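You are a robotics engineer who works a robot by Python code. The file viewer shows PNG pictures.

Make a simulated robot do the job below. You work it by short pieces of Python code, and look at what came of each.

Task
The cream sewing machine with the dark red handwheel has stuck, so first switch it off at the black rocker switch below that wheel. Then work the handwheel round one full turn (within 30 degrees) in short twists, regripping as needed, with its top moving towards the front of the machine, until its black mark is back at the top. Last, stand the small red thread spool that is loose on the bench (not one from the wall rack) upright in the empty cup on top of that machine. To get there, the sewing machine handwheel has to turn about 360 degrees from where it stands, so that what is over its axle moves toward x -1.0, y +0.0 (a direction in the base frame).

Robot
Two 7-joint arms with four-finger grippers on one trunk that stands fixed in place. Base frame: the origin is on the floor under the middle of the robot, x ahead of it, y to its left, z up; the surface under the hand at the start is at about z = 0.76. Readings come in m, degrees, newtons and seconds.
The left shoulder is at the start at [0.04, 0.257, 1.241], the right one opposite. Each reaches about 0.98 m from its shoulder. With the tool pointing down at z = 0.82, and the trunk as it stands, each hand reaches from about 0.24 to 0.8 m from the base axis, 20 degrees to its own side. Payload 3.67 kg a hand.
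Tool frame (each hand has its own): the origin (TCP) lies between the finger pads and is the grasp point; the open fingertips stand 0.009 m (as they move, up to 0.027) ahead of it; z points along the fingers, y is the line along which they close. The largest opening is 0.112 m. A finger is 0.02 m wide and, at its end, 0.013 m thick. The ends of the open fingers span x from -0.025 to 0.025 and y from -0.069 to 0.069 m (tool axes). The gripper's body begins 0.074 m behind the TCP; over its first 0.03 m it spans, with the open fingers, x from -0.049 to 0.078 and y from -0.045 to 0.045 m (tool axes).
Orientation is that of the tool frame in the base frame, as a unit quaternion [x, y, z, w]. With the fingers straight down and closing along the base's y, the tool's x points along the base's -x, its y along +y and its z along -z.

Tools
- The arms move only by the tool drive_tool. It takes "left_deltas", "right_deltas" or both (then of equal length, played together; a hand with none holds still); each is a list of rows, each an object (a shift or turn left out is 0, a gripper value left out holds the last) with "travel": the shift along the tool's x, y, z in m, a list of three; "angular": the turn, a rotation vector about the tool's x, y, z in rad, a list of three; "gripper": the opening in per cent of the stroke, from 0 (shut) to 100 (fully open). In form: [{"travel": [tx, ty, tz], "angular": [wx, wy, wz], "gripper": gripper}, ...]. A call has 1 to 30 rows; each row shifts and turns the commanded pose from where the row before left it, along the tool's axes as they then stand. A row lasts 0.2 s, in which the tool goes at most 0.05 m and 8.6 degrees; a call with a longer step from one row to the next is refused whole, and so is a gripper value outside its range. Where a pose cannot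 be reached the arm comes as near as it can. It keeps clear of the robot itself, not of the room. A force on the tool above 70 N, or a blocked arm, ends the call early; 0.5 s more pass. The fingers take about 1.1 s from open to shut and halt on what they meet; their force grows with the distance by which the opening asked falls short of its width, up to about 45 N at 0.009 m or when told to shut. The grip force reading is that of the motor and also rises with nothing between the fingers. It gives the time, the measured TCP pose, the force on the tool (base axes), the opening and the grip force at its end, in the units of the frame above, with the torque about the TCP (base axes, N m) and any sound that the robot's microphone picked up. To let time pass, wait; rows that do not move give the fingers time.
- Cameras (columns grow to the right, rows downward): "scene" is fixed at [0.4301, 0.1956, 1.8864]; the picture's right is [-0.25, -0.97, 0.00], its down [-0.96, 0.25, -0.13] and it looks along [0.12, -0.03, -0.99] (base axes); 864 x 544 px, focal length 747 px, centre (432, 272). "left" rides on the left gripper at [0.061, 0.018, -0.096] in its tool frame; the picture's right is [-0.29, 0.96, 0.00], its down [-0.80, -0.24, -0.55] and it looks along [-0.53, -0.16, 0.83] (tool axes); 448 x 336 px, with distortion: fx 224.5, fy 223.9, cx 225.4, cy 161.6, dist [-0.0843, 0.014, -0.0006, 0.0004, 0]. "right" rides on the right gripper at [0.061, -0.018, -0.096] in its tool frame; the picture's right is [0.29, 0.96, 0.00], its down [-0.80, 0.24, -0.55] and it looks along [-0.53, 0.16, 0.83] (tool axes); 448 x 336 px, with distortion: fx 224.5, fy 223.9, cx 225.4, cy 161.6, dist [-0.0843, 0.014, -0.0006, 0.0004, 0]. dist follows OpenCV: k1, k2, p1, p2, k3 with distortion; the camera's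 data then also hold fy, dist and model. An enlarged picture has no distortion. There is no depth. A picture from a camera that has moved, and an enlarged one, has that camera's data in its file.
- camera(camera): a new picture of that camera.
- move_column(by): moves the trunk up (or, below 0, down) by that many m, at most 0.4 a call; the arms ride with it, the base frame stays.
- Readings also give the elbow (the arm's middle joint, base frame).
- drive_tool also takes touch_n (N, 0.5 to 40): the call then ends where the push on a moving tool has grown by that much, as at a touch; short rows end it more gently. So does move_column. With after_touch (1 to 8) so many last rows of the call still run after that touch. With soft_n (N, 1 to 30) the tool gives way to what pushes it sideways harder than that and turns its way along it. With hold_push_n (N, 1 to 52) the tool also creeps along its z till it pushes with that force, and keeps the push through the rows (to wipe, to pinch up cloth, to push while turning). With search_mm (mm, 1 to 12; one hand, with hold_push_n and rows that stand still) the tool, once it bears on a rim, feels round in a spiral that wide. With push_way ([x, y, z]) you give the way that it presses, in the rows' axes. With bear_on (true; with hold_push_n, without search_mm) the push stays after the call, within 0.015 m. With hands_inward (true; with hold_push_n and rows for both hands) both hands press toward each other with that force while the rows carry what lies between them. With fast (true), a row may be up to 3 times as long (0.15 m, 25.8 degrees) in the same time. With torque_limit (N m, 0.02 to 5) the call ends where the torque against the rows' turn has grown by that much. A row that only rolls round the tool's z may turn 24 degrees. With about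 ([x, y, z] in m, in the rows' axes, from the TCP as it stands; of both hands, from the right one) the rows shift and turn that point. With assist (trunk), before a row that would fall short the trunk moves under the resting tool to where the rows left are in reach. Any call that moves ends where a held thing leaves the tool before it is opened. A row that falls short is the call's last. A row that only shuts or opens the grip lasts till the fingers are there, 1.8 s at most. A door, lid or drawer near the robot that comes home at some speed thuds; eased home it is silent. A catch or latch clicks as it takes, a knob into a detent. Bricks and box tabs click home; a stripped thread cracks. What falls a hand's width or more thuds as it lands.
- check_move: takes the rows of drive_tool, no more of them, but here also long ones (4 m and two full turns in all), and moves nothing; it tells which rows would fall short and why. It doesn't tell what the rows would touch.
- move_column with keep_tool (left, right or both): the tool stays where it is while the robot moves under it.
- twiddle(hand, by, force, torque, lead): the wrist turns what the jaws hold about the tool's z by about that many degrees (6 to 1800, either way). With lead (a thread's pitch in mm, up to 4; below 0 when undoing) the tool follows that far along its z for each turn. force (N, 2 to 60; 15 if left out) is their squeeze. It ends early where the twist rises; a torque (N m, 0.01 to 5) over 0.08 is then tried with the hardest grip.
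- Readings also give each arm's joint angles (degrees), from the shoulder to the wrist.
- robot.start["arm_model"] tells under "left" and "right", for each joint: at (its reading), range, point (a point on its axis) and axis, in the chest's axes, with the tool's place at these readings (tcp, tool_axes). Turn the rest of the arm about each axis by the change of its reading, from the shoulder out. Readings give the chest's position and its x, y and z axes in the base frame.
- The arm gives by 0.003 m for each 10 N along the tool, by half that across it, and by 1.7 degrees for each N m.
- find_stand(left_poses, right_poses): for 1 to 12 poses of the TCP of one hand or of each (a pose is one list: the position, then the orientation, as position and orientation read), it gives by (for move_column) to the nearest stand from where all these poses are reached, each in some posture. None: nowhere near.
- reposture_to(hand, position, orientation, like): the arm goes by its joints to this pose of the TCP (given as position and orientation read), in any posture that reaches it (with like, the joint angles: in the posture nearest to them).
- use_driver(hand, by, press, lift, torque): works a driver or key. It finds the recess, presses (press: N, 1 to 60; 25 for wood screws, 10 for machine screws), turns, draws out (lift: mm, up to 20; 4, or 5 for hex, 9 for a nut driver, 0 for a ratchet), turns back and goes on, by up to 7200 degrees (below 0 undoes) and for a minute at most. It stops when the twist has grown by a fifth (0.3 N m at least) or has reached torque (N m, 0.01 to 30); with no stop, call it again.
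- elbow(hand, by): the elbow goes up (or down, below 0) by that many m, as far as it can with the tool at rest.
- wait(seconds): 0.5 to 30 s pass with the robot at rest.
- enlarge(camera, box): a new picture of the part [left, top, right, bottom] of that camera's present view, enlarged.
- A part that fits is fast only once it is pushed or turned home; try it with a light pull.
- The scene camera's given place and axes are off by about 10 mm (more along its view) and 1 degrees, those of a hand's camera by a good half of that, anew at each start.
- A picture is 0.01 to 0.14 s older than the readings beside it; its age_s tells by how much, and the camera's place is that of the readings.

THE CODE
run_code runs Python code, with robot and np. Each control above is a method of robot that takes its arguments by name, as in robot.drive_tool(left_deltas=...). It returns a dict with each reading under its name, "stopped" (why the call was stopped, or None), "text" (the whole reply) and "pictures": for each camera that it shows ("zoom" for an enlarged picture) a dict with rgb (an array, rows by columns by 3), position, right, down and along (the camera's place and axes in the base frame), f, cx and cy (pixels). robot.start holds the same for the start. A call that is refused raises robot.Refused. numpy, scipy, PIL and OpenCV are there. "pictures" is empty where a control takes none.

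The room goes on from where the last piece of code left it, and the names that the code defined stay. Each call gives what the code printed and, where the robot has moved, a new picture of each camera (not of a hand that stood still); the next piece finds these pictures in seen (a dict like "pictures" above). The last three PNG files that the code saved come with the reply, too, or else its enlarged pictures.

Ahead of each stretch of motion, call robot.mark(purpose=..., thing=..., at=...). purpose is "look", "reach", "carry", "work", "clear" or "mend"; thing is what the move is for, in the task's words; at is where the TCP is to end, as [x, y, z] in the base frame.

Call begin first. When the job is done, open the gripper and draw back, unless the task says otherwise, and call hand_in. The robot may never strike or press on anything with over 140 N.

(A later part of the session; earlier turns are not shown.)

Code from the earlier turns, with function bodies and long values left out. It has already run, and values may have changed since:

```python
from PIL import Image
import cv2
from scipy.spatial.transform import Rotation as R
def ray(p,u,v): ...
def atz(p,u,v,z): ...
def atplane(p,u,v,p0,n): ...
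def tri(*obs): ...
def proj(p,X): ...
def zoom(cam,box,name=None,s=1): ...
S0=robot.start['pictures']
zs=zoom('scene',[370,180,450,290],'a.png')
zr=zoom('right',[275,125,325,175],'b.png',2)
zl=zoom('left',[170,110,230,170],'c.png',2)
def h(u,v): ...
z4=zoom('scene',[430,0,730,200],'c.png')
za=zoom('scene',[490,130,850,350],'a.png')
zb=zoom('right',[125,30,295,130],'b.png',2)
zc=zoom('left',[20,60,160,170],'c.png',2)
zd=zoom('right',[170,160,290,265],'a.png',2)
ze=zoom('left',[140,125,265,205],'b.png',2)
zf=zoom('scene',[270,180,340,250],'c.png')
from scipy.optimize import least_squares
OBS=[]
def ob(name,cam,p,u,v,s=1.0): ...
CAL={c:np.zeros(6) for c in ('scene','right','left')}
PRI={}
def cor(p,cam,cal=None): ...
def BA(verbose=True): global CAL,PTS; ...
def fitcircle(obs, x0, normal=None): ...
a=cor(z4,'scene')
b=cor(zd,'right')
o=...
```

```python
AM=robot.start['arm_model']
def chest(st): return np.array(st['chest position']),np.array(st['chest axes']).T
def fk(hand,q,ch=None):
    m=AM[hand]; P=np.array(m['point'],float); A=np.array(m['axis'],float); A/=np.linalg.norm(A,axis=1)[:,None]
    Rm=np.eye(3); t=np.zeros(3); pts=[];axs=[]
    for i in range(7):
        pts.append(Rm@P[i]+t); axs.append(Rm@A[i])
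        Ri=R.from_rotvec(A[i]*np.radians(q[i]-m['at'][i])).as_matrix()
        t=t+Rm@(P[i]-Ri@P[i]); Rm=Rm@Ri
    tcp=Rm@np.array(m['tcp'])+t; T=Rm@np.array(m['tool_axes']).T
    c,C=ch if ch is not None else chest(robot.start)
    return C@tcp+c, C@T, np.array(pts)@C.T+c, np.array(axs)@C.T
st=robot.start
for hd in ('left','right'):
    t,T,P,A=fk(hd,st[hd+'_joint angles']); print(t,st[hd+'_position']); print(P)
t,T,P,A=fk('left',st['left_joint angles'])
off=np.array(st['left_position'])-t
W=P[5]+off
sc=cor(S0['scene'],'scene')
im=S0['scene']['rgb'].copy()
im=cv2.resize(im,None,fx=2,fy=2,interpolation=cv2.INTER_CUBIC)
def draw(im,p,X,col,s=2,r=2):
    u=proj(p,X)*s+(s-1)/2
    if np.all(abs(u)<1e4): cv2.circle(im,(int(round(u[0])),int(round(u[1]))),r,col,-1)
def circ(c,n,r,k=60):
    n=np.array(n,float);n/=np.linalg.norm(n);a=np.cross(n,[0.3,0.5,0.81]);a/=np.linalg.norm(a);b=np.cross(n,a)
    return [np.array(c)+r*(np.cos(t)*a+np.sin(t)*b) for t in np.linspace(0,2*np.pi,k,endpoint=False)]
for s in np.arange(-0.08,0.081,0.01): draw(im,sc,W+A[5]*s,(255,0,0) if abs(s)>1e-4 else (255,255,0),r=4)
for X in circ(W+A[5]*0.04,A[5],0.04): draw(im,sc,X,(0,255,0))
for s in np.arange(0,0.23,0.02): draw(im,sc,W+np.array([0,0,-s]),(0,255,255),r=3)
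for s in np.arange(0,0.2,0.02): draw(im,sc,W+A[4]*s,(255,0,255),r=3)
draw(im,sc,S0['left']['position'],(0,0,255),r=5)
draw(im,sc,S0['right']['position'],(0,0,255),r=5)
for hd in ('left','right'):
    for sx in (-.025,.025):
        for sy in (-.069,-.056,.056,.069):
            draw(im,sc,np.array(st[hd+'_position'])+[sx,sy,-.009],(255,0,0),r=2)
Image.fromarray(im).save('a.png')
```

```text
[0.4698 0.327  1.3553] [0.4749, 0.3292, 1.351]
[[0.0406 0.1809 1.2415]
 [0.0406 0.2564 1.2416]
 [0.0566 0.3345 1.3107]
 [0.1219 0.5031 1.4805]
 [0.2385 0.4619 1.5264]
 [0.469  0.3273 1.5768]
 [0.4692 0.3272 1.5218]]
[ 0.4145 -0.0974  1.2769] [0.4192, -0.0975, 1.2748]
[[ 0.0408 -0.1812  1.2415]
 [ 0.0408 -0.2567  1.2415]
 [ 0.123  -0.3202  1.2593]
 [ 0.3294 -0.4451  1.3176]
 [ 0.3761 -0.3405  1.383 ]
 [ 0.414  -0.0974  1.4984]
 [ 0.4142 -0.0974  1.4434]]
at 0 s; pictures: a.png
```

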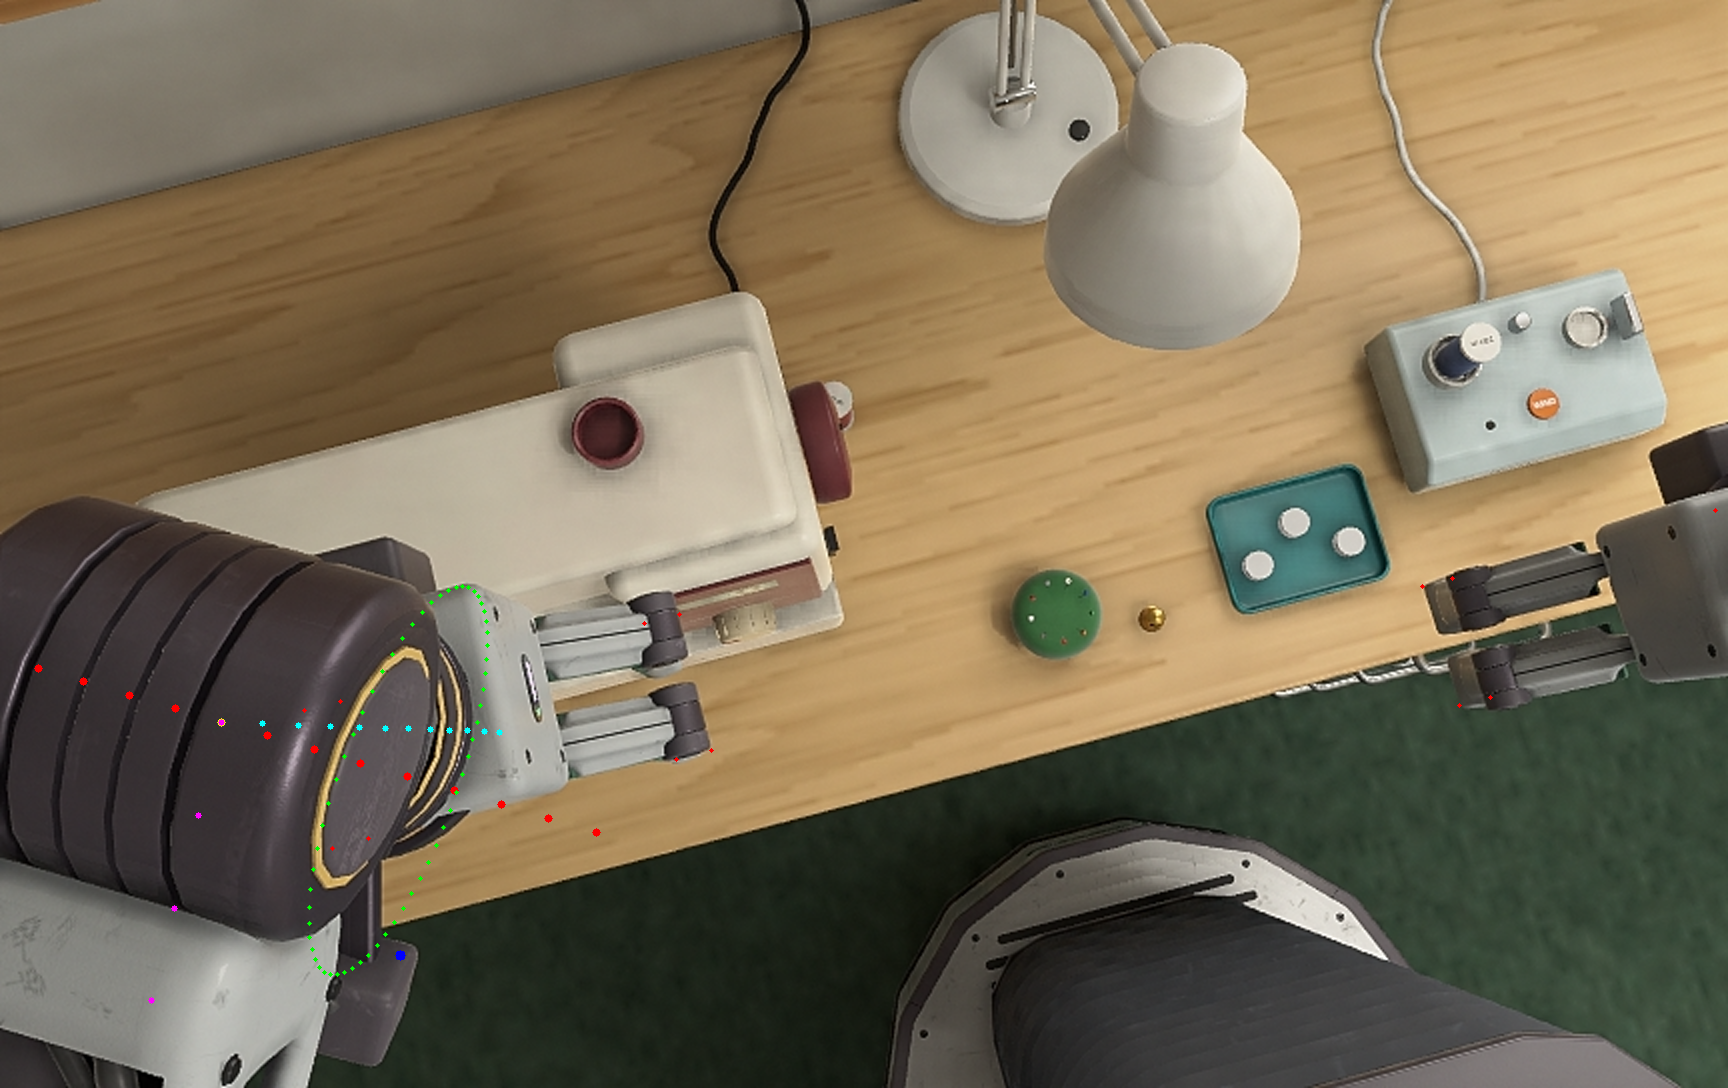

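```python
from scipy.interpolate import CubicSpline, PchipInterpolator
from scipy.spatial.transform import RotationSpline, Slerp
def frame(z,x):
    z=np.array(z,float);z/=np.linalg.norm(z);x=np.array(x,float);x=x-z*(x@z);x/=np.linalg.norm(x)
    return R.from_matrix(np.array([x,np.cross(z,x),z]).T)
def pose(st,hd='right'): return np.array(st[hd+'_position'],float),R.from_quat(st[hd+'_orientation'])
def path(wps,v=0.03,w=6.0,n=None):
    P=np.array([p for p,_ in wps]);Rs=R.concatenate([r for _,r in wps])
    d=[max(np.linalg.norm(P[i+1]-P[i])/v,np.degrees((Rs[i].inv()*Rs[i+1]).magnitude())/w,1e-3) for i in range(len(P)-1)]
    s=np.r_[0,np.cumsum(d)]
    n=n or max(2,int(np.ceil(s[-1]*1.2)))
    wt=np.minimum(1,np.minimum(np.arange(n)+1,n-np.arange(n))/min(3,max(1,n/3)))
    u=np.clip(np.cumsum(wt)/wt.sum()*s[-1],0,s[-1])
    Pi=PchipInterpolator(s,P)(u)
    Ri=(RotationSpline(s,Rs) if len(P)>2 else Slerp(s,Rs))(u)
    return [wps[0]]+[(Pi[i],Ri[i]) for i in range(n)]
def rows(ps,grip=None):
    out=[]
    for i in range(1,len(ps)):
        (p0,r0),(p1,r1)=ps[i-1],ps[i]
        row={'travel':[float(a) for a in r0.inv().apply(p1-p0)],'angular':[float(a) for a in (r0.inv()*r1).as_rotvec()]}
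        if grip is not None:
            g=grip(i/(len(ps)-1)) if callable(grip) else grip
            if g is not None: row['gripper']=float(g)
        out.append(row)
    return out
def show(r,hd='right'):
    global st
    st=r
    print('t',r['t'],'stopped',r['stopped'])
    for k in r:
        if k.startswith(hd) or k in('chest position',) or 'sound' in k or 'heard' in k: print(' ',k,r[k])
def ik_step(hd,q,p,r,ch,it=30):
    q=np.array(q,float)
    for _ in range(it):
        t,T,P,A=fk(hd,q,ch)
        e=np.r_[p-t,(r*R.from_matrix(T).inv()).as_rotvec()*0.3]
        J=np.vstack([np.cross(A,t-P).T,A.T*0.3])
        q+=np.degrees(J.T@np.linalg.solve(J@J.T+1e-5*np.eye(6),e))
        if np.linalg.norm(e)<1e-5:break
    return q
LC=np.array([0.659,-0.018,1.084]);LN=np.array([0.343,0.02,1]);LN/=np.linalg.norm(LN)
def lamp_pts(): return np.array([X for hh,rr in [(0,.07),(.02,.069),(.05,.055),(.08,.035),(.11,.028),(.14,.026)] for X in circ(LC+LN*hh,LN,rr,48)])
LAMP=lamp_pts()
PIN=np.array(circ([.493,.057,.812],[0,0,1],.024,20)+circ([.493,.057,.79],[0,0,1],.034,20))
def segd(X,a,b):
    t=np.clip((X-a)@(b-a)/((b-a)@(b-a)),0,1);return np.linalg.norm(X-(a+t[:,None]*(b-a)),axis=1).min()
def boxd(X,p,r,lo,hi):
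    Y=r.inv().apply(X-p);return np.linalg.norm(np.maximum(0,np.maximum(np.array(lo)-Y,Y-np.array(hi))),axis=1).min()
def clear(X,p,r,P,gw=0.07):
    return dict(fore=segd(X,P[5],P[4])-0.05,hand=boxd(X,p,r,[-.055,-.045,-.18],[.045,.045,-.074]),cam=boxd(X,p,r,[.03,-.045,-.135],[.09,.01,-.08]),fing=boxd(X,p,r,[-.025,-gw,-.074],[.025,gw,.027]))
def sim(ps,obst,gw=0.07,every=1):
    q=st['right_joint angles'];ch=chest(st)
    for i,(p,r) in enumerate(ps):
        q=ik_step('right',q,p,r,ch);t,T,P,A=fk('right',q,ch)
        if i%every==0 or i==len(ps)-1:
            cs=[min(clear(X,p,r,P,gw).items(),key=lambda a:a[1]) for X in obst]
            print(i,p.round(3),q.round(0),'elb',P[3].round(2),[(a,round(b,3)) for a,b in cs])
    return q
def Rpitch(deg): 
    a=np.radians(deg);return frame([0,np.cos(a),-np.sin(a)],[-1,0,0])
Rsw=Rpitch(35)
ps=path([pose(st),(np.array([0.45,0.0,1.02]),Rpitch(52)),(np.array([0.49,0.06,0.92]),Rpitch(38)),(np.array([0.57,0.10,0.87]),Rsw)],v=0.04)
sim(ps,[LAMP,PIN])
rw=rows(ps,lambda f:max(0,100*(1-f*1.5)))
print(robot.check_move(right_deltas=rw)['text'])
```

```text
0 [ 0.419 -0.098  1.275] [102.  37. -66. 110. -68. 115. -99.] elb [ 0.33 -0.44  1.32] [('fing', np.float64(0.199)), ('fing', np.float64(0.442))]
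1 [ 0.419 -0.094  1.263] [100.  38. -66. 112. -69. 113. -99.] elb [ 0.33 -0.45  1.31] [('fing', np.float64(0.192)), ('fing', np.float64(0.432))]
2 [ 0.42  -0.088  1.239] [  97.   40.  -66.  114.  -71.  109. -100.] elb [ 0.33 -0.46  1.29] [('fing', np.float64(0.181)), ('fing', np.float64(0.411))]
3 [ 0.422 -0.077  1.204] [  93.   42.  -66.  118.  -73.  102. -100.] elb [ 0.32 -0.47  1.27] [('fing', np.float64(0.165)), ('fing', np.float64(0.38))]
4 [ 0.425 -0.065  1.17 ] [  88.   44.  -67.  120.  -77.   95. -102.] elb [ 0.31 -0.48  1.25] [('fing', np.float64(0.15)), ('fing', np.float64(0.347))]
5 [ 0.429 -0.052  1.137] [  83.   46.  -68.  122.  -80.   88. -103.] elb [ 0.31 -0.49  1.22] [('fing', np.float64(0.139)), ('fing', np.float64(0.31))]
6 [ 0.434 -0.039  1.104] [  79.   47.  -69.  123.  -83.   81. -105.] elb [ 0.3  -0.49  1.2 ] [('hand', np.float64(0.127)), ('fing', np.float64(0.27))]
7 [ 0.44  -0.025  1.072] [  74.   48.  -70.  123.  -86.   74. -108.] elb [ 0.29 -0.5   1.18] [('hand', np.float64(0.108)), ('fing', np.float64(0.229))]
8 [ 0.446 -0.01   1.041] [  69.   48.  -71.  122.  -88.   67. -111.] elb [ 0.29 -0.5   1.16] [('hand', np.float64(0.093)), ('fing', np.float64(0.189))]
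9 [0.452 0.005 1.01 ] [  64.   48.  -72.  120.  -90.   61. -114.] elb [ 0.28 -0.5   1.14] [('hand', np.float64(0.086)), ('fing', np.float64(0.148))]
10 [0.461 0.022 0.979] [  60.   46.  -73.  117.  -91.   54. -119.] elb [ 0.28 -0.49  1.12] [('hand', np.float64(0.078)), ('fing', np.float64(0.107))]
11 [0.473 0.041 0.949] [  56.   43.  -73.  112.  -90.   49. -124.] elb [ 0.28 -0.47  1.1 ] [('hand', np.float64(0.071)), ('fing', np.float64(0.069))]
12 [0.488 0.058 0.923] [  54.   40.  -74.  107.  -88.   46. -130.] elb [ 0.28 -0.46  1.08] [('hand', np.float64(0.066)), ('fing', np.float64(0.039))]
13 [0.508 0.073 0.902] [  52.   36.  -73.  100.  -86.   44. -135.] elb [ 0.29 -0.44  1.06] [('hand', np.float64(0.069)), ('fing', np.float64(0.018))]
14 [0.536 0.087 0.884] [  52.   31.  -73.   92.  -83.   45. -141.] elb [ 0.3  -0.41  1.05] [('fore', np.float64(0.068)), ('fing', np.float64(0.001))]
15 [0.558 0.096 0.874] [  52.   27.  -72.   86.  -81.   46. -145.] elb [ 0.3  -0.39  1.05] [('fore', np.float64(0.064)), ('fing', np.float64(0.016))]
16 [0.57 0.1  0.87] [  52.   25.  -72.   82.  -80.   46. -147.] elb [ 0.31 -0.38  1.05] [('fore', np.float64(0.063)), ('fing', np.float64(0.024))]
every row is in reach
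at 0 s; pictures: scene
```

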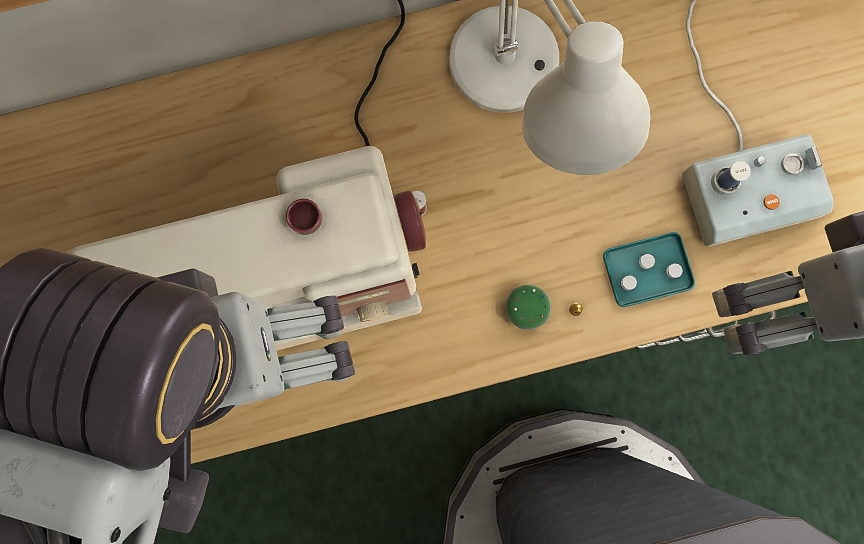

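```python
def Rt(pitch,roll,yaw=0):
    # tool z toward +y pitched down; roll=0 camera up, +90 camera on +x side; yaw>0 turns z toward +x
    a=np.radians(pitch)
    return R.from_euler('z',-yaw,degrees=True)*frame([0,np.cos(a),-np.sin(a)],[0,np.sin(a),np.cos(a)])*R.from_euler('z',roll,degrees=True)
print(Rt(90,-90).as_quat(),Rt(0,90).as_matrix())
ps=path([pose(st),(np.array([0.422,-0.05,1.14]),Rt(68,-18)),(np.array([0.435,0.01,1.01]),Rt(50,50)),(np.array([0.48,0.07,0.915]),Rt(39,84)),(np.array([0.56,0.11,0.865]),Rt(37,90))],v=0.04,w=7.8)
print(len(ps))
sim(ps,[LAMP,PIN],gw=0.03)
rw=rows(ps,lambda f:max(0,100*(1-f*1.5)))
print(max(np.degrees(np.linalg.norm(r['angular'])) for r in rw))
try: print(robot.check_move(right_deltas=rw[:30])['text'])
except Exception as e: print(e)
ps2=ps+path([ps[-1],(np.array([.578,.175,.815]),Rt(37,90))])[1:]+path([(np.array([.578,.175,.815]),Rt(37,90)),(np.array([.6,.13,.9]),Rt(15,120)),(np.array([.62,.14,1.0]),Rt(0,150)),(np.array([.62,.19,1.0]),Rt(0,150))])[1:]+path([(np.array([.62,.19,1.0]),Rt(0,150)),(np.array([.62,.19,1.0]),Rt(0,0))])[1:]
_=sim(ps2,[LAMP,PIN],gw=0.03,every=3)
```

```text
-68. 104. -74.] elb [ 0.32 -0.47  1.29] [('fing', np.float64(0.168)), ('fing', np.float64(0.4))]
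6 [ 0.42  -0.077  1.213] [ 96.  43. -69. 116. -69. 101. -68.] elb [ 0.32 -0.47  1.28] [('fing', np.float64(0.161)), ('fing', np.float64(0.388))]
7 [ 0.42  -0.073  1.2  ] [ 95.  44. -70. 117. -70.  97. -62.] elb [ 0.31 -0.48  1.28] [('fing', np.float64(0.155)), ('fing', np.float64(0.375))]
8 [ 0.421 -0.068  1.188] [ 94.  45. -70. 119. -71.  94. -56.] elb [ 0.31 -0.48  1.27] [('fing', np.float64(0.149)), ('fing', np.float64(0.362))]
9 [ 0.421 -0.064  1.175] [ 93.  46. -71. 120. -72.  91. -50.] elb [ 0.31 -0.49  1.26] [('fing', np.float64(0.144)), ('fing', np.float64(0.349))]
10 [ 0.421 -0.059  1.163] [ 92.  47. -72. 122. -73.  88. -43.] elb [ 0.3  -0.49  1.26] [('fing', np.float64(0.14)), ('fing', np.float64(0.336))]
11 [ 0.422 -0.054  1.15 ] [ 90.  48. -73. 123. -75.  85. -37.] elb [ 0.3  -0.5   1.25] [('fing', np.float64(0.138)), ('fing', np.float64(0.322))]
12 [ 0.422 -0.049  1.138] [ 89.  49. -74. 124. -76.  82. -31.] elb [ 0.3  -0.5   1.25] [('fing', np.float64(0.138)), ('fing', np.float64(0.309))]
13 [ 0.423 -0.044  1.125] [ 88.  50. -75. 125. -78.  79. -25.] elb [ 0.29 -0.5   1.24] [('fing', np.float64(0.139)), ('fing', np.float64(0.295))]
14 [ 0.423 -0.039  1.113] [ 87.  50. -76. 125. -79.  76. -18.] elb [ 0.29 -0.51  1.23] [('fing', np.float64(0.14)), ('fing', np.float64(0.281))]
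15 [ 0.424 -0.034  1.101] [ 85.  50. -77. 126. -81.  73. -12.] elb [ 0.29 -0.51  1.23] [('fing', np.float64(0.138)), ('fing', np.float64(0.268))]
16 [ 0.425 -0.029  1.089] [ 84.  51. -77. 126. -82.  70.  -6.] elb [ 0.29 -0.51  1.22] [('fing', np.float64(0.135)), ('fing', np.float64(0.254))]
17 [ 0.426 -0.023  1.077] [ 83.  51. -78. 126. -84.  68.  -0.] elb [ 0.29 -0.51  1.22] [('hand', np.float64(0.125)), ('fing', np.float64(0.24))]
18 [ 0.427 -0.017  1.065] [ 81.  51. -79. 126. -85.  65.   5.] elb [ 0.29 -0.51  1.21] [('hand', np.float64(0.115)), ('fing', np.float64(0.225))]
19 [ 0.429 -0.011  1.052] [ 79.  51. -80. 126. -86.  63.  11.] elb [ 0.28 -0.51  1.2 ] [('hand', np.float64(0.107)), ('fing', np.float64(0.21))]
20 [ 0.431 -0.005  1.038] [ 78.  50. -81. 125. -86.  60.  17.] elb [ 0.28 -0.51  1.19] [('hand', np.float64(0.102)), ('fing', np.float64(0.195))]
21 [0.433 0.003 1.024] [ 76.  50. -82. 124. -87.  57.  23.] elb [ 0.28 -0.51  1.18] [('cam', np.float64(0.095)), ('fing', np.float64(0.179))]
22 [0.435 0.01  1.009] [ 74.  50. -82. 123. -88.  54.  28.] elb [ 0.28 -0.5   1.17] [('cam', np.float64(0.082)), ('fing', np.float64(0.162))]
23 [0.439 0.02  0.993] [ 71.  49. -83. 121. -88.  50.  34.] elb [ 0.28 -0.5   1.16] [('cam', np.float64(0.072)), ('fing', np.float64(0.144))]
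24 [0.446 0.031 0.974] [ 69.  47. -84. 119. -88.  47.  39.] elb [ 0.29 -0.49  1.15] [('cam', np.float64(0.065)), ('fing', np.float64(0.124))]
25 [0.455 0.043 0.955] [ 66.  45. -84. 115. -88.  44.  43.] elb [ 0.29 -0.48  1.14] [('cam', np.float64(0.064)), ('fing', np.float64(0.103))]
26 [0.466 0.056 0.936] [ 64.  43. -85. 112. -87.  41.  45.] elb [ 0.29 -0.47  1.12] [('cam', np.float64(0.06)), ('fing', np.float64(0.082))]
27 [0.478 0.069 0.917] [ 62.  40. -85. 107. -86.  39.  46.] elb [ 0.3  -0.46  1.11] [('cam', np.float64(0.069)), ('fing', np.float64(0.064))]
28 [0.498 0.082 0.899] [ 61.  36. -84. 101. -84.  38.  45.] elb [ 0.31 -0.44  1.1 ] [('hand', np.float64(0.08)), ('fing', np.float64(0.046))]
29 [0.526 0.096 0.882] [ 60.  32. -83.  93. -80.  39.  41.] elb [ 0.32 -0.41  1.09] [('fore', np.float64(0.069)), ('fing', np.float64(0.034))]
30 [0.549 0.105 0.871] [ 59.  28. -82.  87. -77.  40.  37.] elb [ 0.32 -0.39  1.08] [('fore', np.float64(0.064)), ('fing', np.float64(0.038))]
31 [0.56  0.11  0.865] [ 59.  26. -82.  84. -76.  41.  36.] elb [ 0.32 -0.38  1.07] [('fore', np.float64(0.065)), ('fing', np.float64(0.042))]
8.166379838404104
every row is in reach
0 [ 0.419 -0.098  1.275] [102.  37. -66. 110. -68. 115. -99.] elb [ 0.33 -0.44  1.32] [('fing', np.float64(0.203)), ('fing', np.float64(0.449))]
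3 [ 0.419 -0.09   1.25 ] [100.  39. -67. 112. -68. 110. -87.] elb [ 0.33 -0.45  1.3 ] [('fing', np.float64(0.184)), ('fing', np.float64(0.425))]
6 [ 0.42  -0.077  1.213] [ 96.  43. -69. 116. -69. 101. -68.] elb [ 0.32 -0.47  1.28] [('fing', np.float64(0.161)), ('fing', np.float64(0.388))]
9 [ 0.421 -0.064  1.175] [ 93.  46. -71. 120. -72.  91. -50.] elb [ 0.31 -0.49  1.26] [('fing', np.float64(0.144)), ('fing', np.float64(0.349))]
12 [ 0.422 -0.049  1.138] [ 89.  49. -74. 124. -76.  82. -31.] elb [ 0.3  -0.5   1.25] [('fing', np.float64(0.138)), ('fing', np.float64(0.309))]
15 [ 0.424 -0.034  1.101] [ 85.  50. -77. 126. -81.  73. -12.] elb [ 0.29 -0.51  1.23] [('fing', np.float64(0.138)), ('fing', np.float64(0.268))]
18 [ 0.427 -0.017  1.065] [ 81.  51. -79. 126. -85.  65.   5.] elb [ 0.29 -0.51  1.21] [('hand', np.float64(0.115)), ('fing', np.float64(0.225))]
21 [0.433 0.003 1.024] [ 76.  50. -82. 124. -87.  57.  23.] elb [ 0.28 -0.51  1.18] [('cam', np.float64(0.095)), ('fing', np.float64(0.179))]
24 [0.446 0.031 0.974] [ 69.  47. -84. 119. -88.  47.  39.] elb [ 0.29 -0.49  1.15] [('cam', np.float64(0.065)), ('fing', np.float64(0.124))]
27 [0.478 0.069 0.917] [ 62.  40. -85. 107. -86.  39.  46.] elb [ 0.3  -0.46  1.11] [('cam', np.float64(0.069)), ('fing', np.float64(0.064))]
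30 [0.549 0.105 0.871] [ 59.  28. -82.  87. -77.  40.  37.] elb [ 0.32 -0.39  1.08] [('fore', np.float64(0.064)), ('fing', np.float64(0.038))]
33 [0.569 0.142 0.84 ] [ 57.  20. -82.  76. -76.  40.  33.] elb [ 0.33 -0.34  1.06] [('fore', np.float64(0.085)), ('hand', np.float64(0.037))]
36 [0.579 0.171 0.818] [ 56.  13. -81.  67. -74.  40.  29.] elb [ 0.33 -0.31  1.05] [('fore', np.float64(0.104)), ('hand', np.float64(0.023))]
39 [0.588 0.147 0.849] [ 52.  17. -74.  69. -65.  42.  29.] elb [ 0.32 -0.33  1.04] [('fore', np.float64(0.101)), ('hand', np.float64(0.044))]
42 [0.597 0.131 0.888] [ 49.  20. -68.  71. -56.  44.  33.] elb [ 0.31 -0.35  1.03] [('fore', np.float64(0.093)), ('hand', np.float64(0.08))]
45 [0.608 0.131 0.939] [ 48.  19. -64.  70. -47.  46.  44.] elb [ 0.31 -0.34  1.02] [('hand', np.float64(0.071)), ('hand', np.float64(0.119))]
48 [0.619 0.136 0.994] [ 49.  18. -61.  71. -40.  47.  56.] elb [ 0.31 -0.34  1.03] [('hand', np.float64(0.026)), ('hand', np.float64(0.15))]
51 [0.62  0.179 1.   ] [ 51.  13. -62.  67. -40.  45.  58.] elb [ 0.32 -0.31  1.03] [('hand', np.float64(0.021)), ('hand', np.float64(0.153))]
54 [0.62 0.19 1.  ] [ 51.  11. -62.  66. -41.  45.  53.] elb [ 0.32 -0.3   1.03] [('hand', np.float64(0.023)), ('hand', np.float64(0.156))]
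57 [0.62 0.19 1.  ] [ 49.  10. -59.  66. -44.  46.  38.] elb [ 0.32 -0.29  1.02] [('hand', np.float64(0.03)), ('hand', np.float64(0.166))]
60 [0.62 0.19 1.  ] [ 48.  10. -57.  66. -48.  47.  23.] elb [ 0.31 -0.29  1.02] [('hand', np.float64(0.043)), ('hand', np.float64(0.168))]
63 [0.62 0.19 1.  ] [ 47.   9. -54.  66. -51.  48.   9.] elb [ 0.31 -0.28  1.01] [('cam', np.float64(0.036)), ('hand', np.float64(0.156))]
66 [0.62 0.19 1.  ] [ 45.   8. -52.  66. -53.  49.  -7.] elb [ 0.31 -0.28  1.01] [('cam', np.float64(0.019)), ('hand', np.float64(0.146))]
69 [0.62 0.19 1.  ] [ 44.   7. -50.  66. -56.  50. -22.] elb [ 0.3  -0.28  1.  ] [('cam', np.float64(0.006)), ('hand', np.float64(0.144))]
72 [0.62 0.19 1.  ] [ 43.   6. -48.  66. -59.  51. -37.] elb [ 0.3  -0.27  1.  ] [('cam', np.float64(0.003)), ('hand', np.float64(0.15))]
75 [0.62 0.19 1.  ] [ 43.   5. -46.  66. -61.  52. -52.] elb [ 0.3  -0.27  1.  ] [('cam', np.float64(0.003)), ('hand', np.float64(0.159))]
78 [0.62 0.19 1.  ] [ 42.   5. -45.  66. -63.  53. -68.] elb [ 0.29 -0.26  0.99] [('cam', np.float64(0.003)), ('hand', np.float64(0.154))]
81 [0.62 0.19 1.  ] [ 41.   4. -43.  66. -65.  53. -82.] elb [ 0.29 -0.26  0.99] [('cam', np.float64(0.008)), ('hand', np.float64(0.146))]
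82 [0.62 0.19 1.  ] [ 41.   4. -43.  66. -65.  54. -83.] elb [ 0.29 -0.26  0.99] [('cam', np.float64(0.009)), ('hand', np.float64(0.145))]
at 0 s; pictures: scene
```

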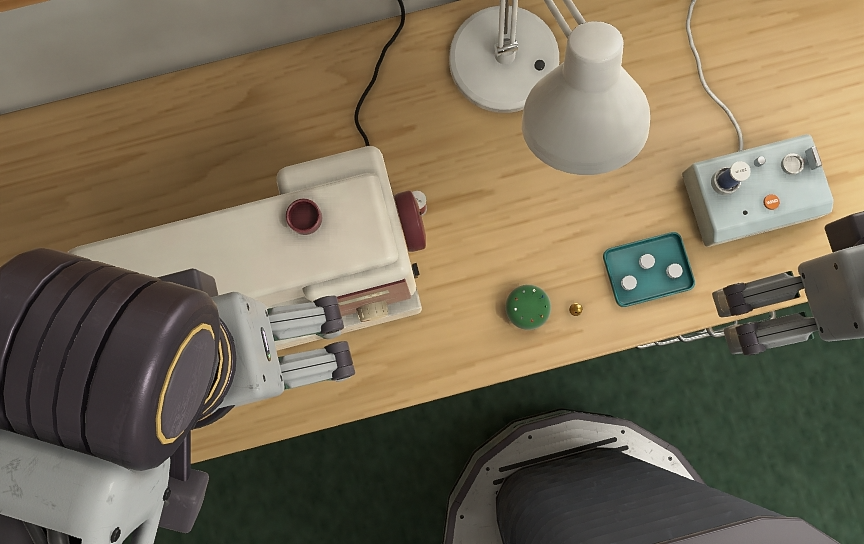

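```python
def camat(p,r):
    c=dict(S0['right']); p0,r0=pose(robot.start); D=r*r0.inv()
    c['position']=p+D.apply(S0['right']['position']-p0)
    for k in('right','down','along'): c[k]=D.apply(S0['right'][k])
    return c
for i,(p,r) in enumerate(ps):
    c=camat(p,r); print(i,[proj(c,X).round(0) for X in ([.62,.18,1.0],PTS['sw_tf'],PTS['spool'],PTS['cup'],LC)])
```

```text
0 [array([318., 194.]), array([307., 140.]), array([284., 167.]), array([373., 235.]), array([228., 217.])]
1 [array([321., 193.]), array([309., 138.]), array([286., 166.]), array([380., 231.]), array([232., 220.])]
2 [array([329., 189.]), array([311., 134.]), array([291., 164.]), array([392., 224.]), array([239., 223.])]
3 [array([340., 181.]), array([315., 127.]), array([298., 160.]), array([411., 211.]), array([251., 228.])]
4 [array([350., 172.]), array([318., 119.]), array([304., 155.]), array([429., 195.]), array([263., 232.])]
5 [array([360., 162.]), array([320., 110.]), array([310., 149.]), array([446., 176.]), array([277., 234.])]
6 [array([370., 150.]), array([321., 102.]), array([316., 142.]), array([463., 154.]), array([291., 236.])]
7 [array([379., 138.]), array([322.,  93.]), array([321., 134.]), array([479., 130.]), array([307., 236.])]
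8 [array([387., 124.]), array([321.,  84.]), array([326., 127.]), array([495., 102.]), array([323., 236.])]
9 [array([394., 109.]), array([320.,  76.]), array([331., 119.]), array([510.,  72.]), array([341., 234.])]
10 [array([401.,  93.]), array([319.,  68.]), array([335., 110.]), array([525.,  37.]), array([361., 232.])]
11 [array([407.,  76.]), array([317.,  61.]), array([339., 102.]), array([543.,  -3.]), array([382., 228.])]
12 [array([413.,  58.]), array([315.,  54.]), array([343.,  94.]), array([565., -53.]), array([406., 223.])]
13 [array([418.,  39.]), array([314.,  48.]), array([347.,  85.]), array([ 597., -119.]), array([432., 216.])]
14 [array([422.,  18.]), array([312.,  43.]), array([351.,  76.]), array([ 650., -218.]), array([462., 207.])]
15 [array([425.,  -4.]), array([310.,  37.]), array([355.,  67.]), array([ 743., -385.]), array([498., 195.])]
16 [array([428., -29.]), array([309.,  32.]), array([360.,  57.]), array([ 915., -705.]), array([546., 179.])]
17 [array([430., -58.]), array([308.,  27.]), array([365.,  46.]), array([ 1245., -1379.]), array([626., 156.])]
18 [array([431., -91.]), array([308.,  22.]), array([370.,  33.]), array([ 1874., -2907.]), array([854., 108.])]
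19 [array([ 432., -133.]), array([308.,  17.]), array([376.,  19.]), array([ 3027., -6535.]), array([2442., -194.])]
20 [array([ 432., -189.]), array([308.,  11.]), array([382.,   3.]), array([  4866., -15212.]), array([ 53680., -12880.])]
21 [array([ 432., -274.]), array([307.,   4.]), array([387., -16.]), array([  6651., -34718.]), array([ 5.3864e+15, -1.8515e+15])]
22 [array([ 433., -421.]), array([307.,  -4.]), array([392., -39.]), array([  4609., -70405.]), array([-26147.,  12588.])]
23 [array([ 422., -702.]), array([304., -11.]), array([395., -66.]), array([  -7670., -112255.]), array([-437.,  588.])]
24 [array([  346., -1223.]), array([299., -18.]), array([395., -97.]), array([ -26284., -123239.]), array([-15., 379.])]
25 [array([   81., -2066.]), array([291., -22.]), array([ 390., -128.]), array([-34469., -93355.]), array([ 96., 339.])]
26 [array([ -549., -3218.]), array([281., -21.]), array([ 381., -155.]), array([-31630., -59096.]), array([172., 305.])]
27 [array([-1778., -4787.]), array([270., -15.]), array([ 368., -175.]), array([-28915., -40851.]), array([225., 270.])]
28 [array([-3242., -5425.]), array([257.,   0.]), array([ 351., -170.]), array([-27074., -29990.]), array([262., 229.])]
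29 [array([-3058., -3159.]), array([241.,  32.]), array([ 328., -134.]), array([-19647., -16589.]), array([294., 179.])]
30 [array([-2414., -1671.]), array([230.,  58.]), array([ 311., -103.]), array([-13724.,  -9366.]), array([314., 142.])]
31 [array([-2111., -1135.]), array([224.,  73.]), array([302., -86.]), array([-10981.,  -6640.]), array([325., 123.])]
at 0 s; pictures: none, as the robot has not moved
```

```python
robot.mark(purpose='reach',thing='black rocker switch',at=[0.578,0.165,0.82])
ps=path([pose(st),(np.array([0.422,-0.05,1.13]),Rt(64,-15))],v=0.04,w=7.8,n=13)
rw=rows(ps,lambda f:max(0,100*(1-f*1.2)))
print(max(np.degrees(np.linalg.norm(r['angular'])) for r in rw))
show(robot.drive_tool(right_deltas=rw))
```

```text
7.1469533801933025
t 3.7 stopped None
  right_position [0.419, -0.0502, 1.1309]
  right_orientation [0.59, 0.775, 0.178, -0.136]
  right_force [-0.5, -0.6, -0.1]
  right_moment [0.0, 0.02, -0.01]
  right_grip_width 0.0
  right_grasp_force 37.0
  right_joint angles [97.6, 53.0, -83.6, 125.9, -71.6, 72.4, -32.3]
  right_elbow [0.2743, -0.516, 1.2752]
  right joints allow a turn about the tool's z of [210.0, -140.0]
  chest position [0.0051, 0.001, 1.2402]
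at 4 s; pictures: scene, right
```

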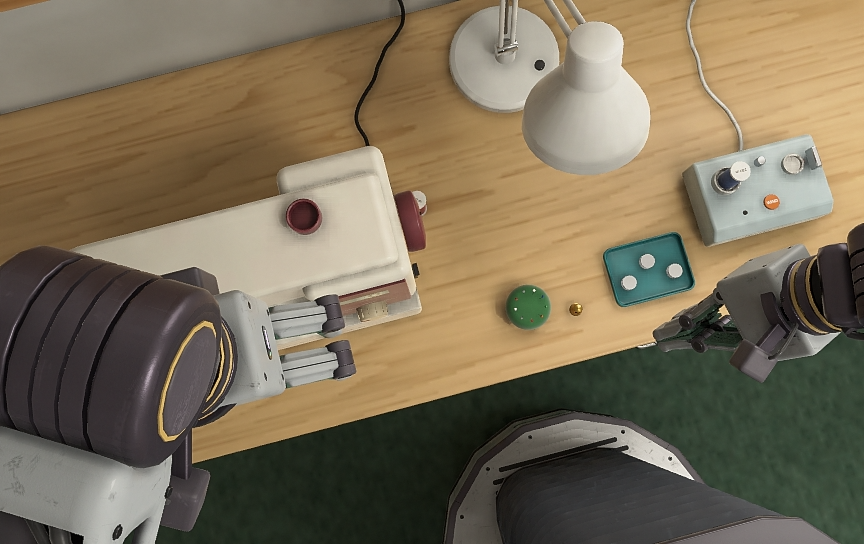

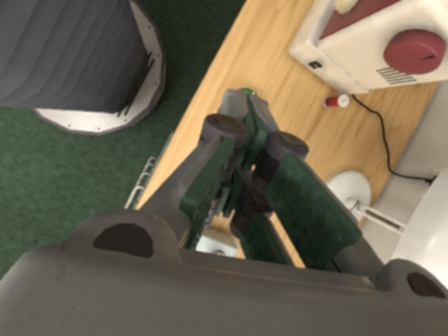

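```python
S1=dict(seen); st1=st
y1=zoom('right',[375,20,448,85],'a.png',2)
y2=zoom('right',[295,50,365,115],'b.png',2)
y3=zoom('right',[320,150,448,280],'c.png',2)
```

```text
at 4 s; pictures: a.png, b.png, c.png
```

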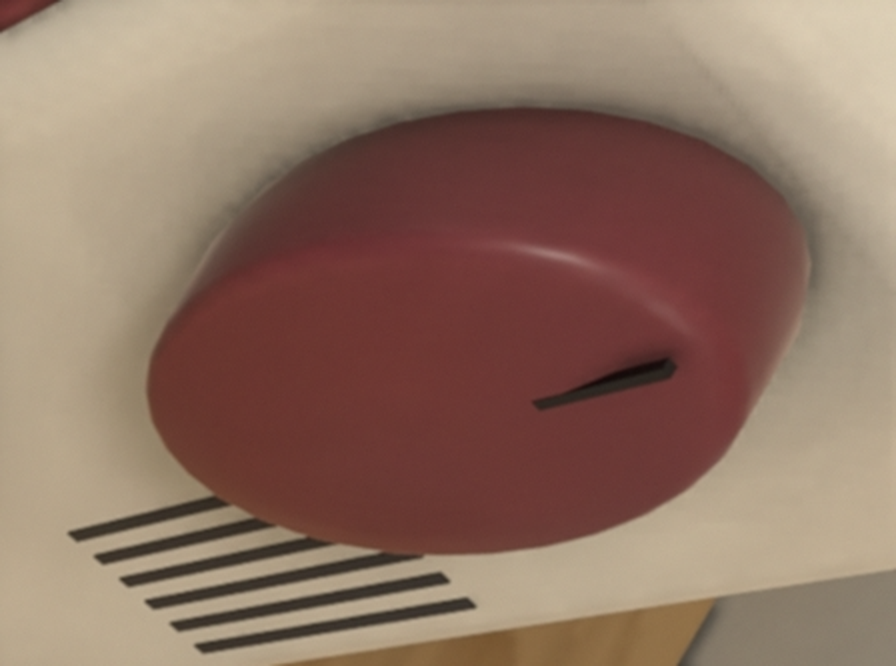

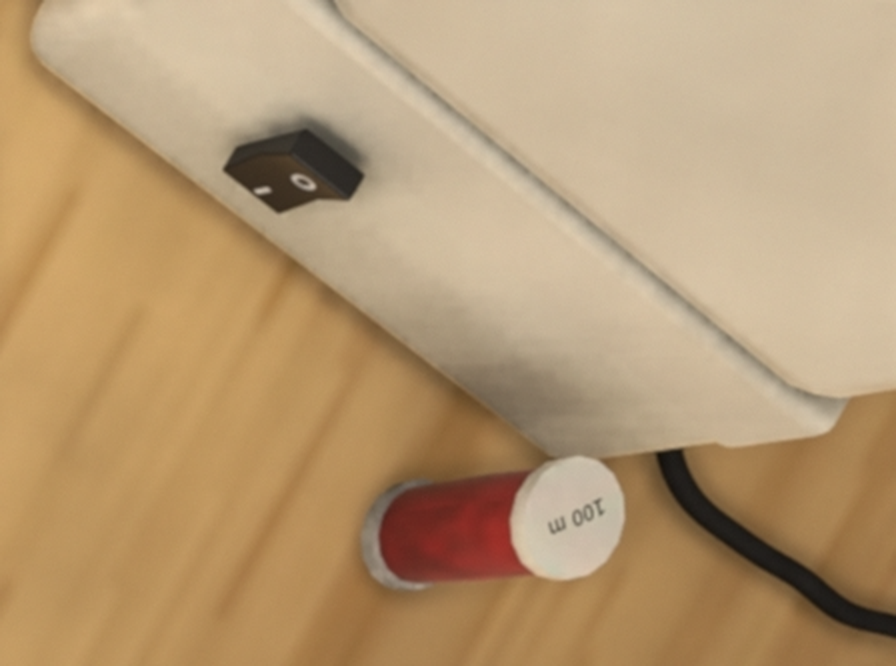

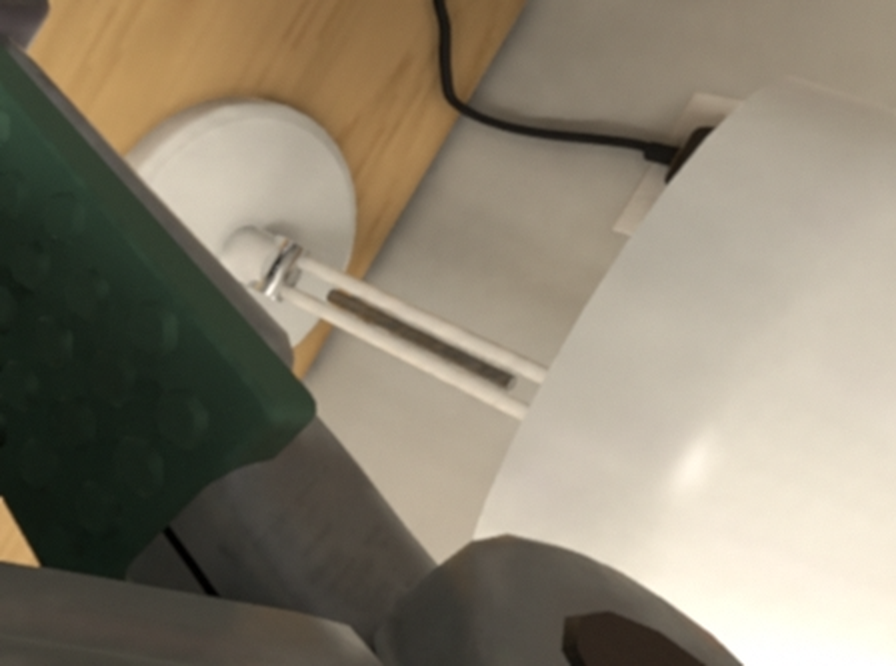

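```python
y4=zoom('scene',[640,220,864,390],'a.png')
L=robot.camera(camera='left')['pictures']['left']
u=proj(L,st['right_position']);print(u)
y5=zoom('left',[0,int(u[1]-40),107,int(u[1]+40)],'b.png',2)
y6=zoom('right',[200,70,300,145],'c.png',2)
```

```text
[ -8.613  113.6826]
at 4 s; pictures: a.png, b.png, c.png
```

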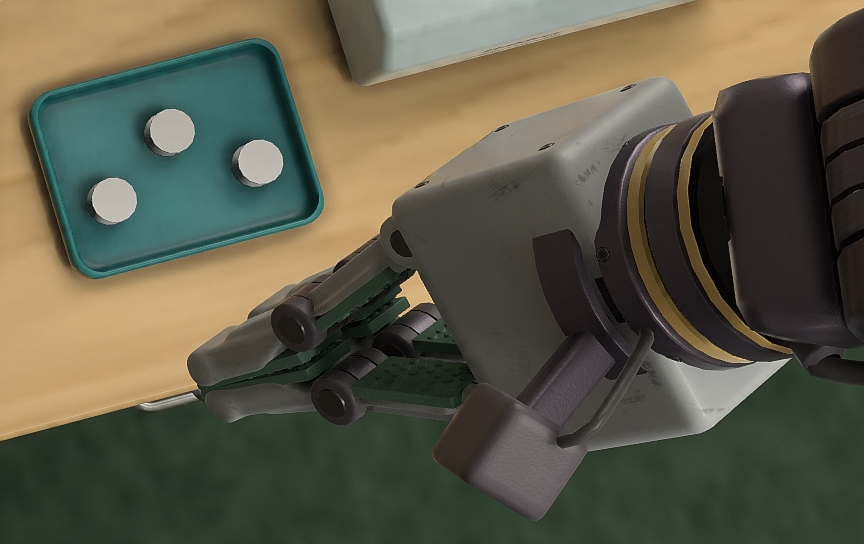

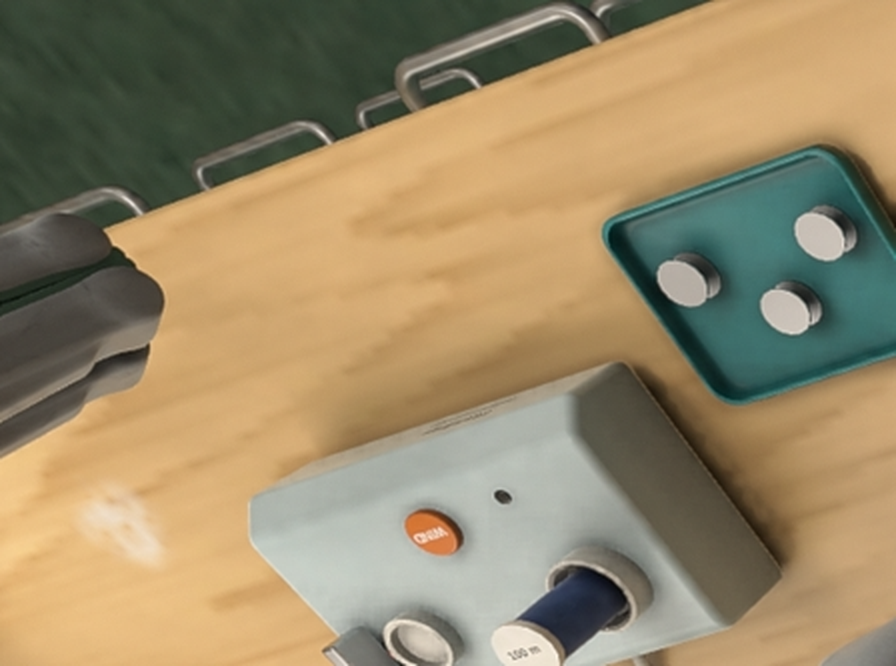

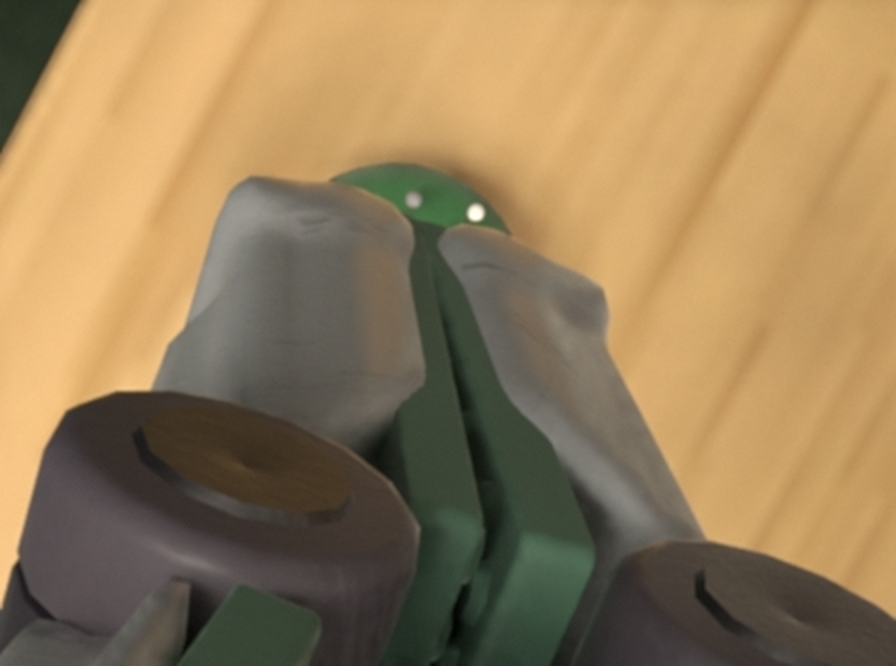

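```python
ob('spool','right',y2,*h(568,518)); ob('sw_tf','right',y2,*h(291,152),1.5); ob('sw_tb','right',y2,*h(348,200),1.5)
ob('O','right',y2,*h(303,182),.7); ob('O','right',zr,*h(520,246),.7)
ob('I','right',y2,*h(263,190),.7); ob('I','right',zr,*h(506,213),.7)
ob('sw_bb','right',y2,*h(278,212),1); ob('sw_bb','right',zr,*h(487,236),1)
ob('sw_tbi','right',y2,*h(365,176),1); ob('sw_tbi','right',zr,*h(533,299),1)
ob('mark','right',y1,*h(674,369),2)
ob('pinW','right',y6,*h(476,212),.7)
BA()
a=cor(z4,'scene');b=cor(zd,'right');c=cor(y3,'right')
o=[(a,*q) for q in [(290,393),(345,449),(400,471),(450,476),(510,467),(567,436),(606,394)]]+[(b,*h(*q)) for q in [(222,318),(245,288),(300,266),(400,254),(500,263),(600,289),(660,322),(682,355)]]+[(c,*h(*q)) for q in [(478,520),(520,425),(570,330),(632,235),(720,125),(760,88)]]
def fitcircle(obs,x0,normal=None):
    def f(x):
        n=np.array(normal,float) if normal is not None else np.array([x[4],x[5],1.]); n=n/np.linalg.norm(n)
        a=np.cross(n,[1,0,0]);a/=np.linalg.norm(a);b=np.cross(n,a)
        t=np.linspace(0,2*np.pi,1441)[:,None]; C=x[:3]+x[3]*(np.cos(t)*a+np.sin(t)*b); Tn=-np.sin(t)*a+np.cos(t)*b
        r=[]
        for p,u,v in obs:
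            o,d=ray(p,u,v); Q=C-o; i=np.linalg.norm(Q-np.outer(Q@d,d),axis=1).argmin()
            m=np.cross(Tn[i],d); r.append(Q[i]@m/np.linalg.norm(m))
        return r
    s=least_squares(f,x0,x_scale=0.01,ftol=1e-12,gtol=1e-14); return s.x,s.fun
lx,res=fitcircle(o,[.66,-.02,1.09,.068,0.3,0.01]);print(lx,res)
# wheel: front-face outline
a=cor(zs,'scene');b=cor(zl,'left');c=cor(y1,'right')
of=[(c,*h(*q)) for q in [(147,385),(170,450),(220,497),(330,541),(470,554),(610,525),(700,478)]]+[(a,434,53),(a,505,341)]+[(b,*h(*q)) for q in [(199,225),(204,310),(240,425),(290,497)]]
print('face',fitcircle(of,[.62,.183,1.0,.035],[0,1,0]))
obk=[(c,*h(*q)) for q in [(250,200),(330,149),(430,118),(530,107),(640,121),(750,165),(800,222),(811,265)]]+[(a,354,80),(a,424,354)]
print('back',fitcircle(obk,[.62,.205,1.0,.035],[0,1,0]))
print('spool base',atplane(cor(y2,'right'),*h(411,535),PTS['spool'],[0.8,0.6,0]))
for p in [(0,178),(690,3)]: print('machine back edge',atz(cor(zf,'scene'),*p,1.045))
```

```text
cost 16.29726496947171 46 max 1.731590428259498
{'scene': array([-0.0051, -0.0038,  0.0121,  0.0086, -0.015 ,  0.0025]), 'right': array([-0.0024,  0.0033,  0.0013,  0.002 , -0.0001, -0.0015]), 'left': array([-0.0007, -0.0001, -0.0031, -0.0104, -0.0009,  0.004 ])}
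bob1 [ 0.5004 -0.1027  0.7672] [0.002  0.001  0.0069]
bob2 [ 0.525  -0.1384  0.7662] [0.0022 0.0011 0.007 ]
bob3 [ 0.5009 -0.1743  0.7658] [0.0021 0.0012 0.0072]
dot [ 0.5541 -0.2809  0.8121] [0.0027 0.002  0.0072]
blue [ 0.605  -0.2651  0.8713] [0.003  0.0018 0.0065]
pinO [0.4833 0.0419 0.8045] [0.0017 0.0015 0.006 ]
pinW [0.5021 0.0753 0.8044] [0.0017 0.0017 0.0062]
pinR [0.4803 0.057  0.8056] [0.0016 0.0016 0.006 ]
lbtn [ 0.8593 -0.0639  0.7746] [0.005  0.0015 0.0069]
cup [0.6434 0.3049 1.0728] [0.0029 0.0031 0.0046]
mark [0.6235 0.1785 1.0307] [0.0024 0.0023 0.0039]
spool [0.6917 0.1728 0.8081] [0.0035 0.0026 0.0063]
sw_tf [0.5841 0.1965 0.8115] [0.0025 0.0027 0.0062]
sw_tb [0.6016 0.1963 0.8116] [0.0026 0.0027 0.0062]
O [0.5935 0.1972 0.8048] [0.006  0.007  0.0134]
I [0.5928 0.1984 0.79  ] [0.0064 0.0076 0.0148]
sw_bb [0.603  0.2018 0.7808] [0.0074 0.0086 0.0167]
sw_tbi [0.5987 0.1983 0.8189] [0.0062 0.0073 0.0134]
[ 0.6602 -0.0172  1.0865  0.0672  0.3843  0.0018] [-0.0014 -0.0012 -0.001  -0.001  -0.0008 -0.0011  0.0004  0.      0.0004
  0.0002  0.0006  0.0007  0.0016  0.0025  0.0023 -0.0004 -0.0004 -0.0003
 -0.0004 -0.0005 -0.0003]
face (array([0.6225, 0.1827, 0.9975, 0.0358]), array([ 0.0003,  0.0001, -0.0003, -0.0004, -0.0001,  0.0007,  0.0003,
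        0.0004,  0.0005, -0.0002,  0.0003,  0.0006,  0.0001]))
back (array([0.6234, 0.203 , 0.9967, 0.0351]), array([-0.0002,  0.0002,  0.0002, -0.0001, -0.    , -0.0002,  0.    ,
        0.0001, -0.    , -0.    ]))
spool base [0.6918 0.1727 0.7544]
machine back edge [0.6803 0.3647 1.045 ]
machine back edge [0.6803 0.2604 1.045 ]
at 4 s; pictures: none, as the robot has not moved
```

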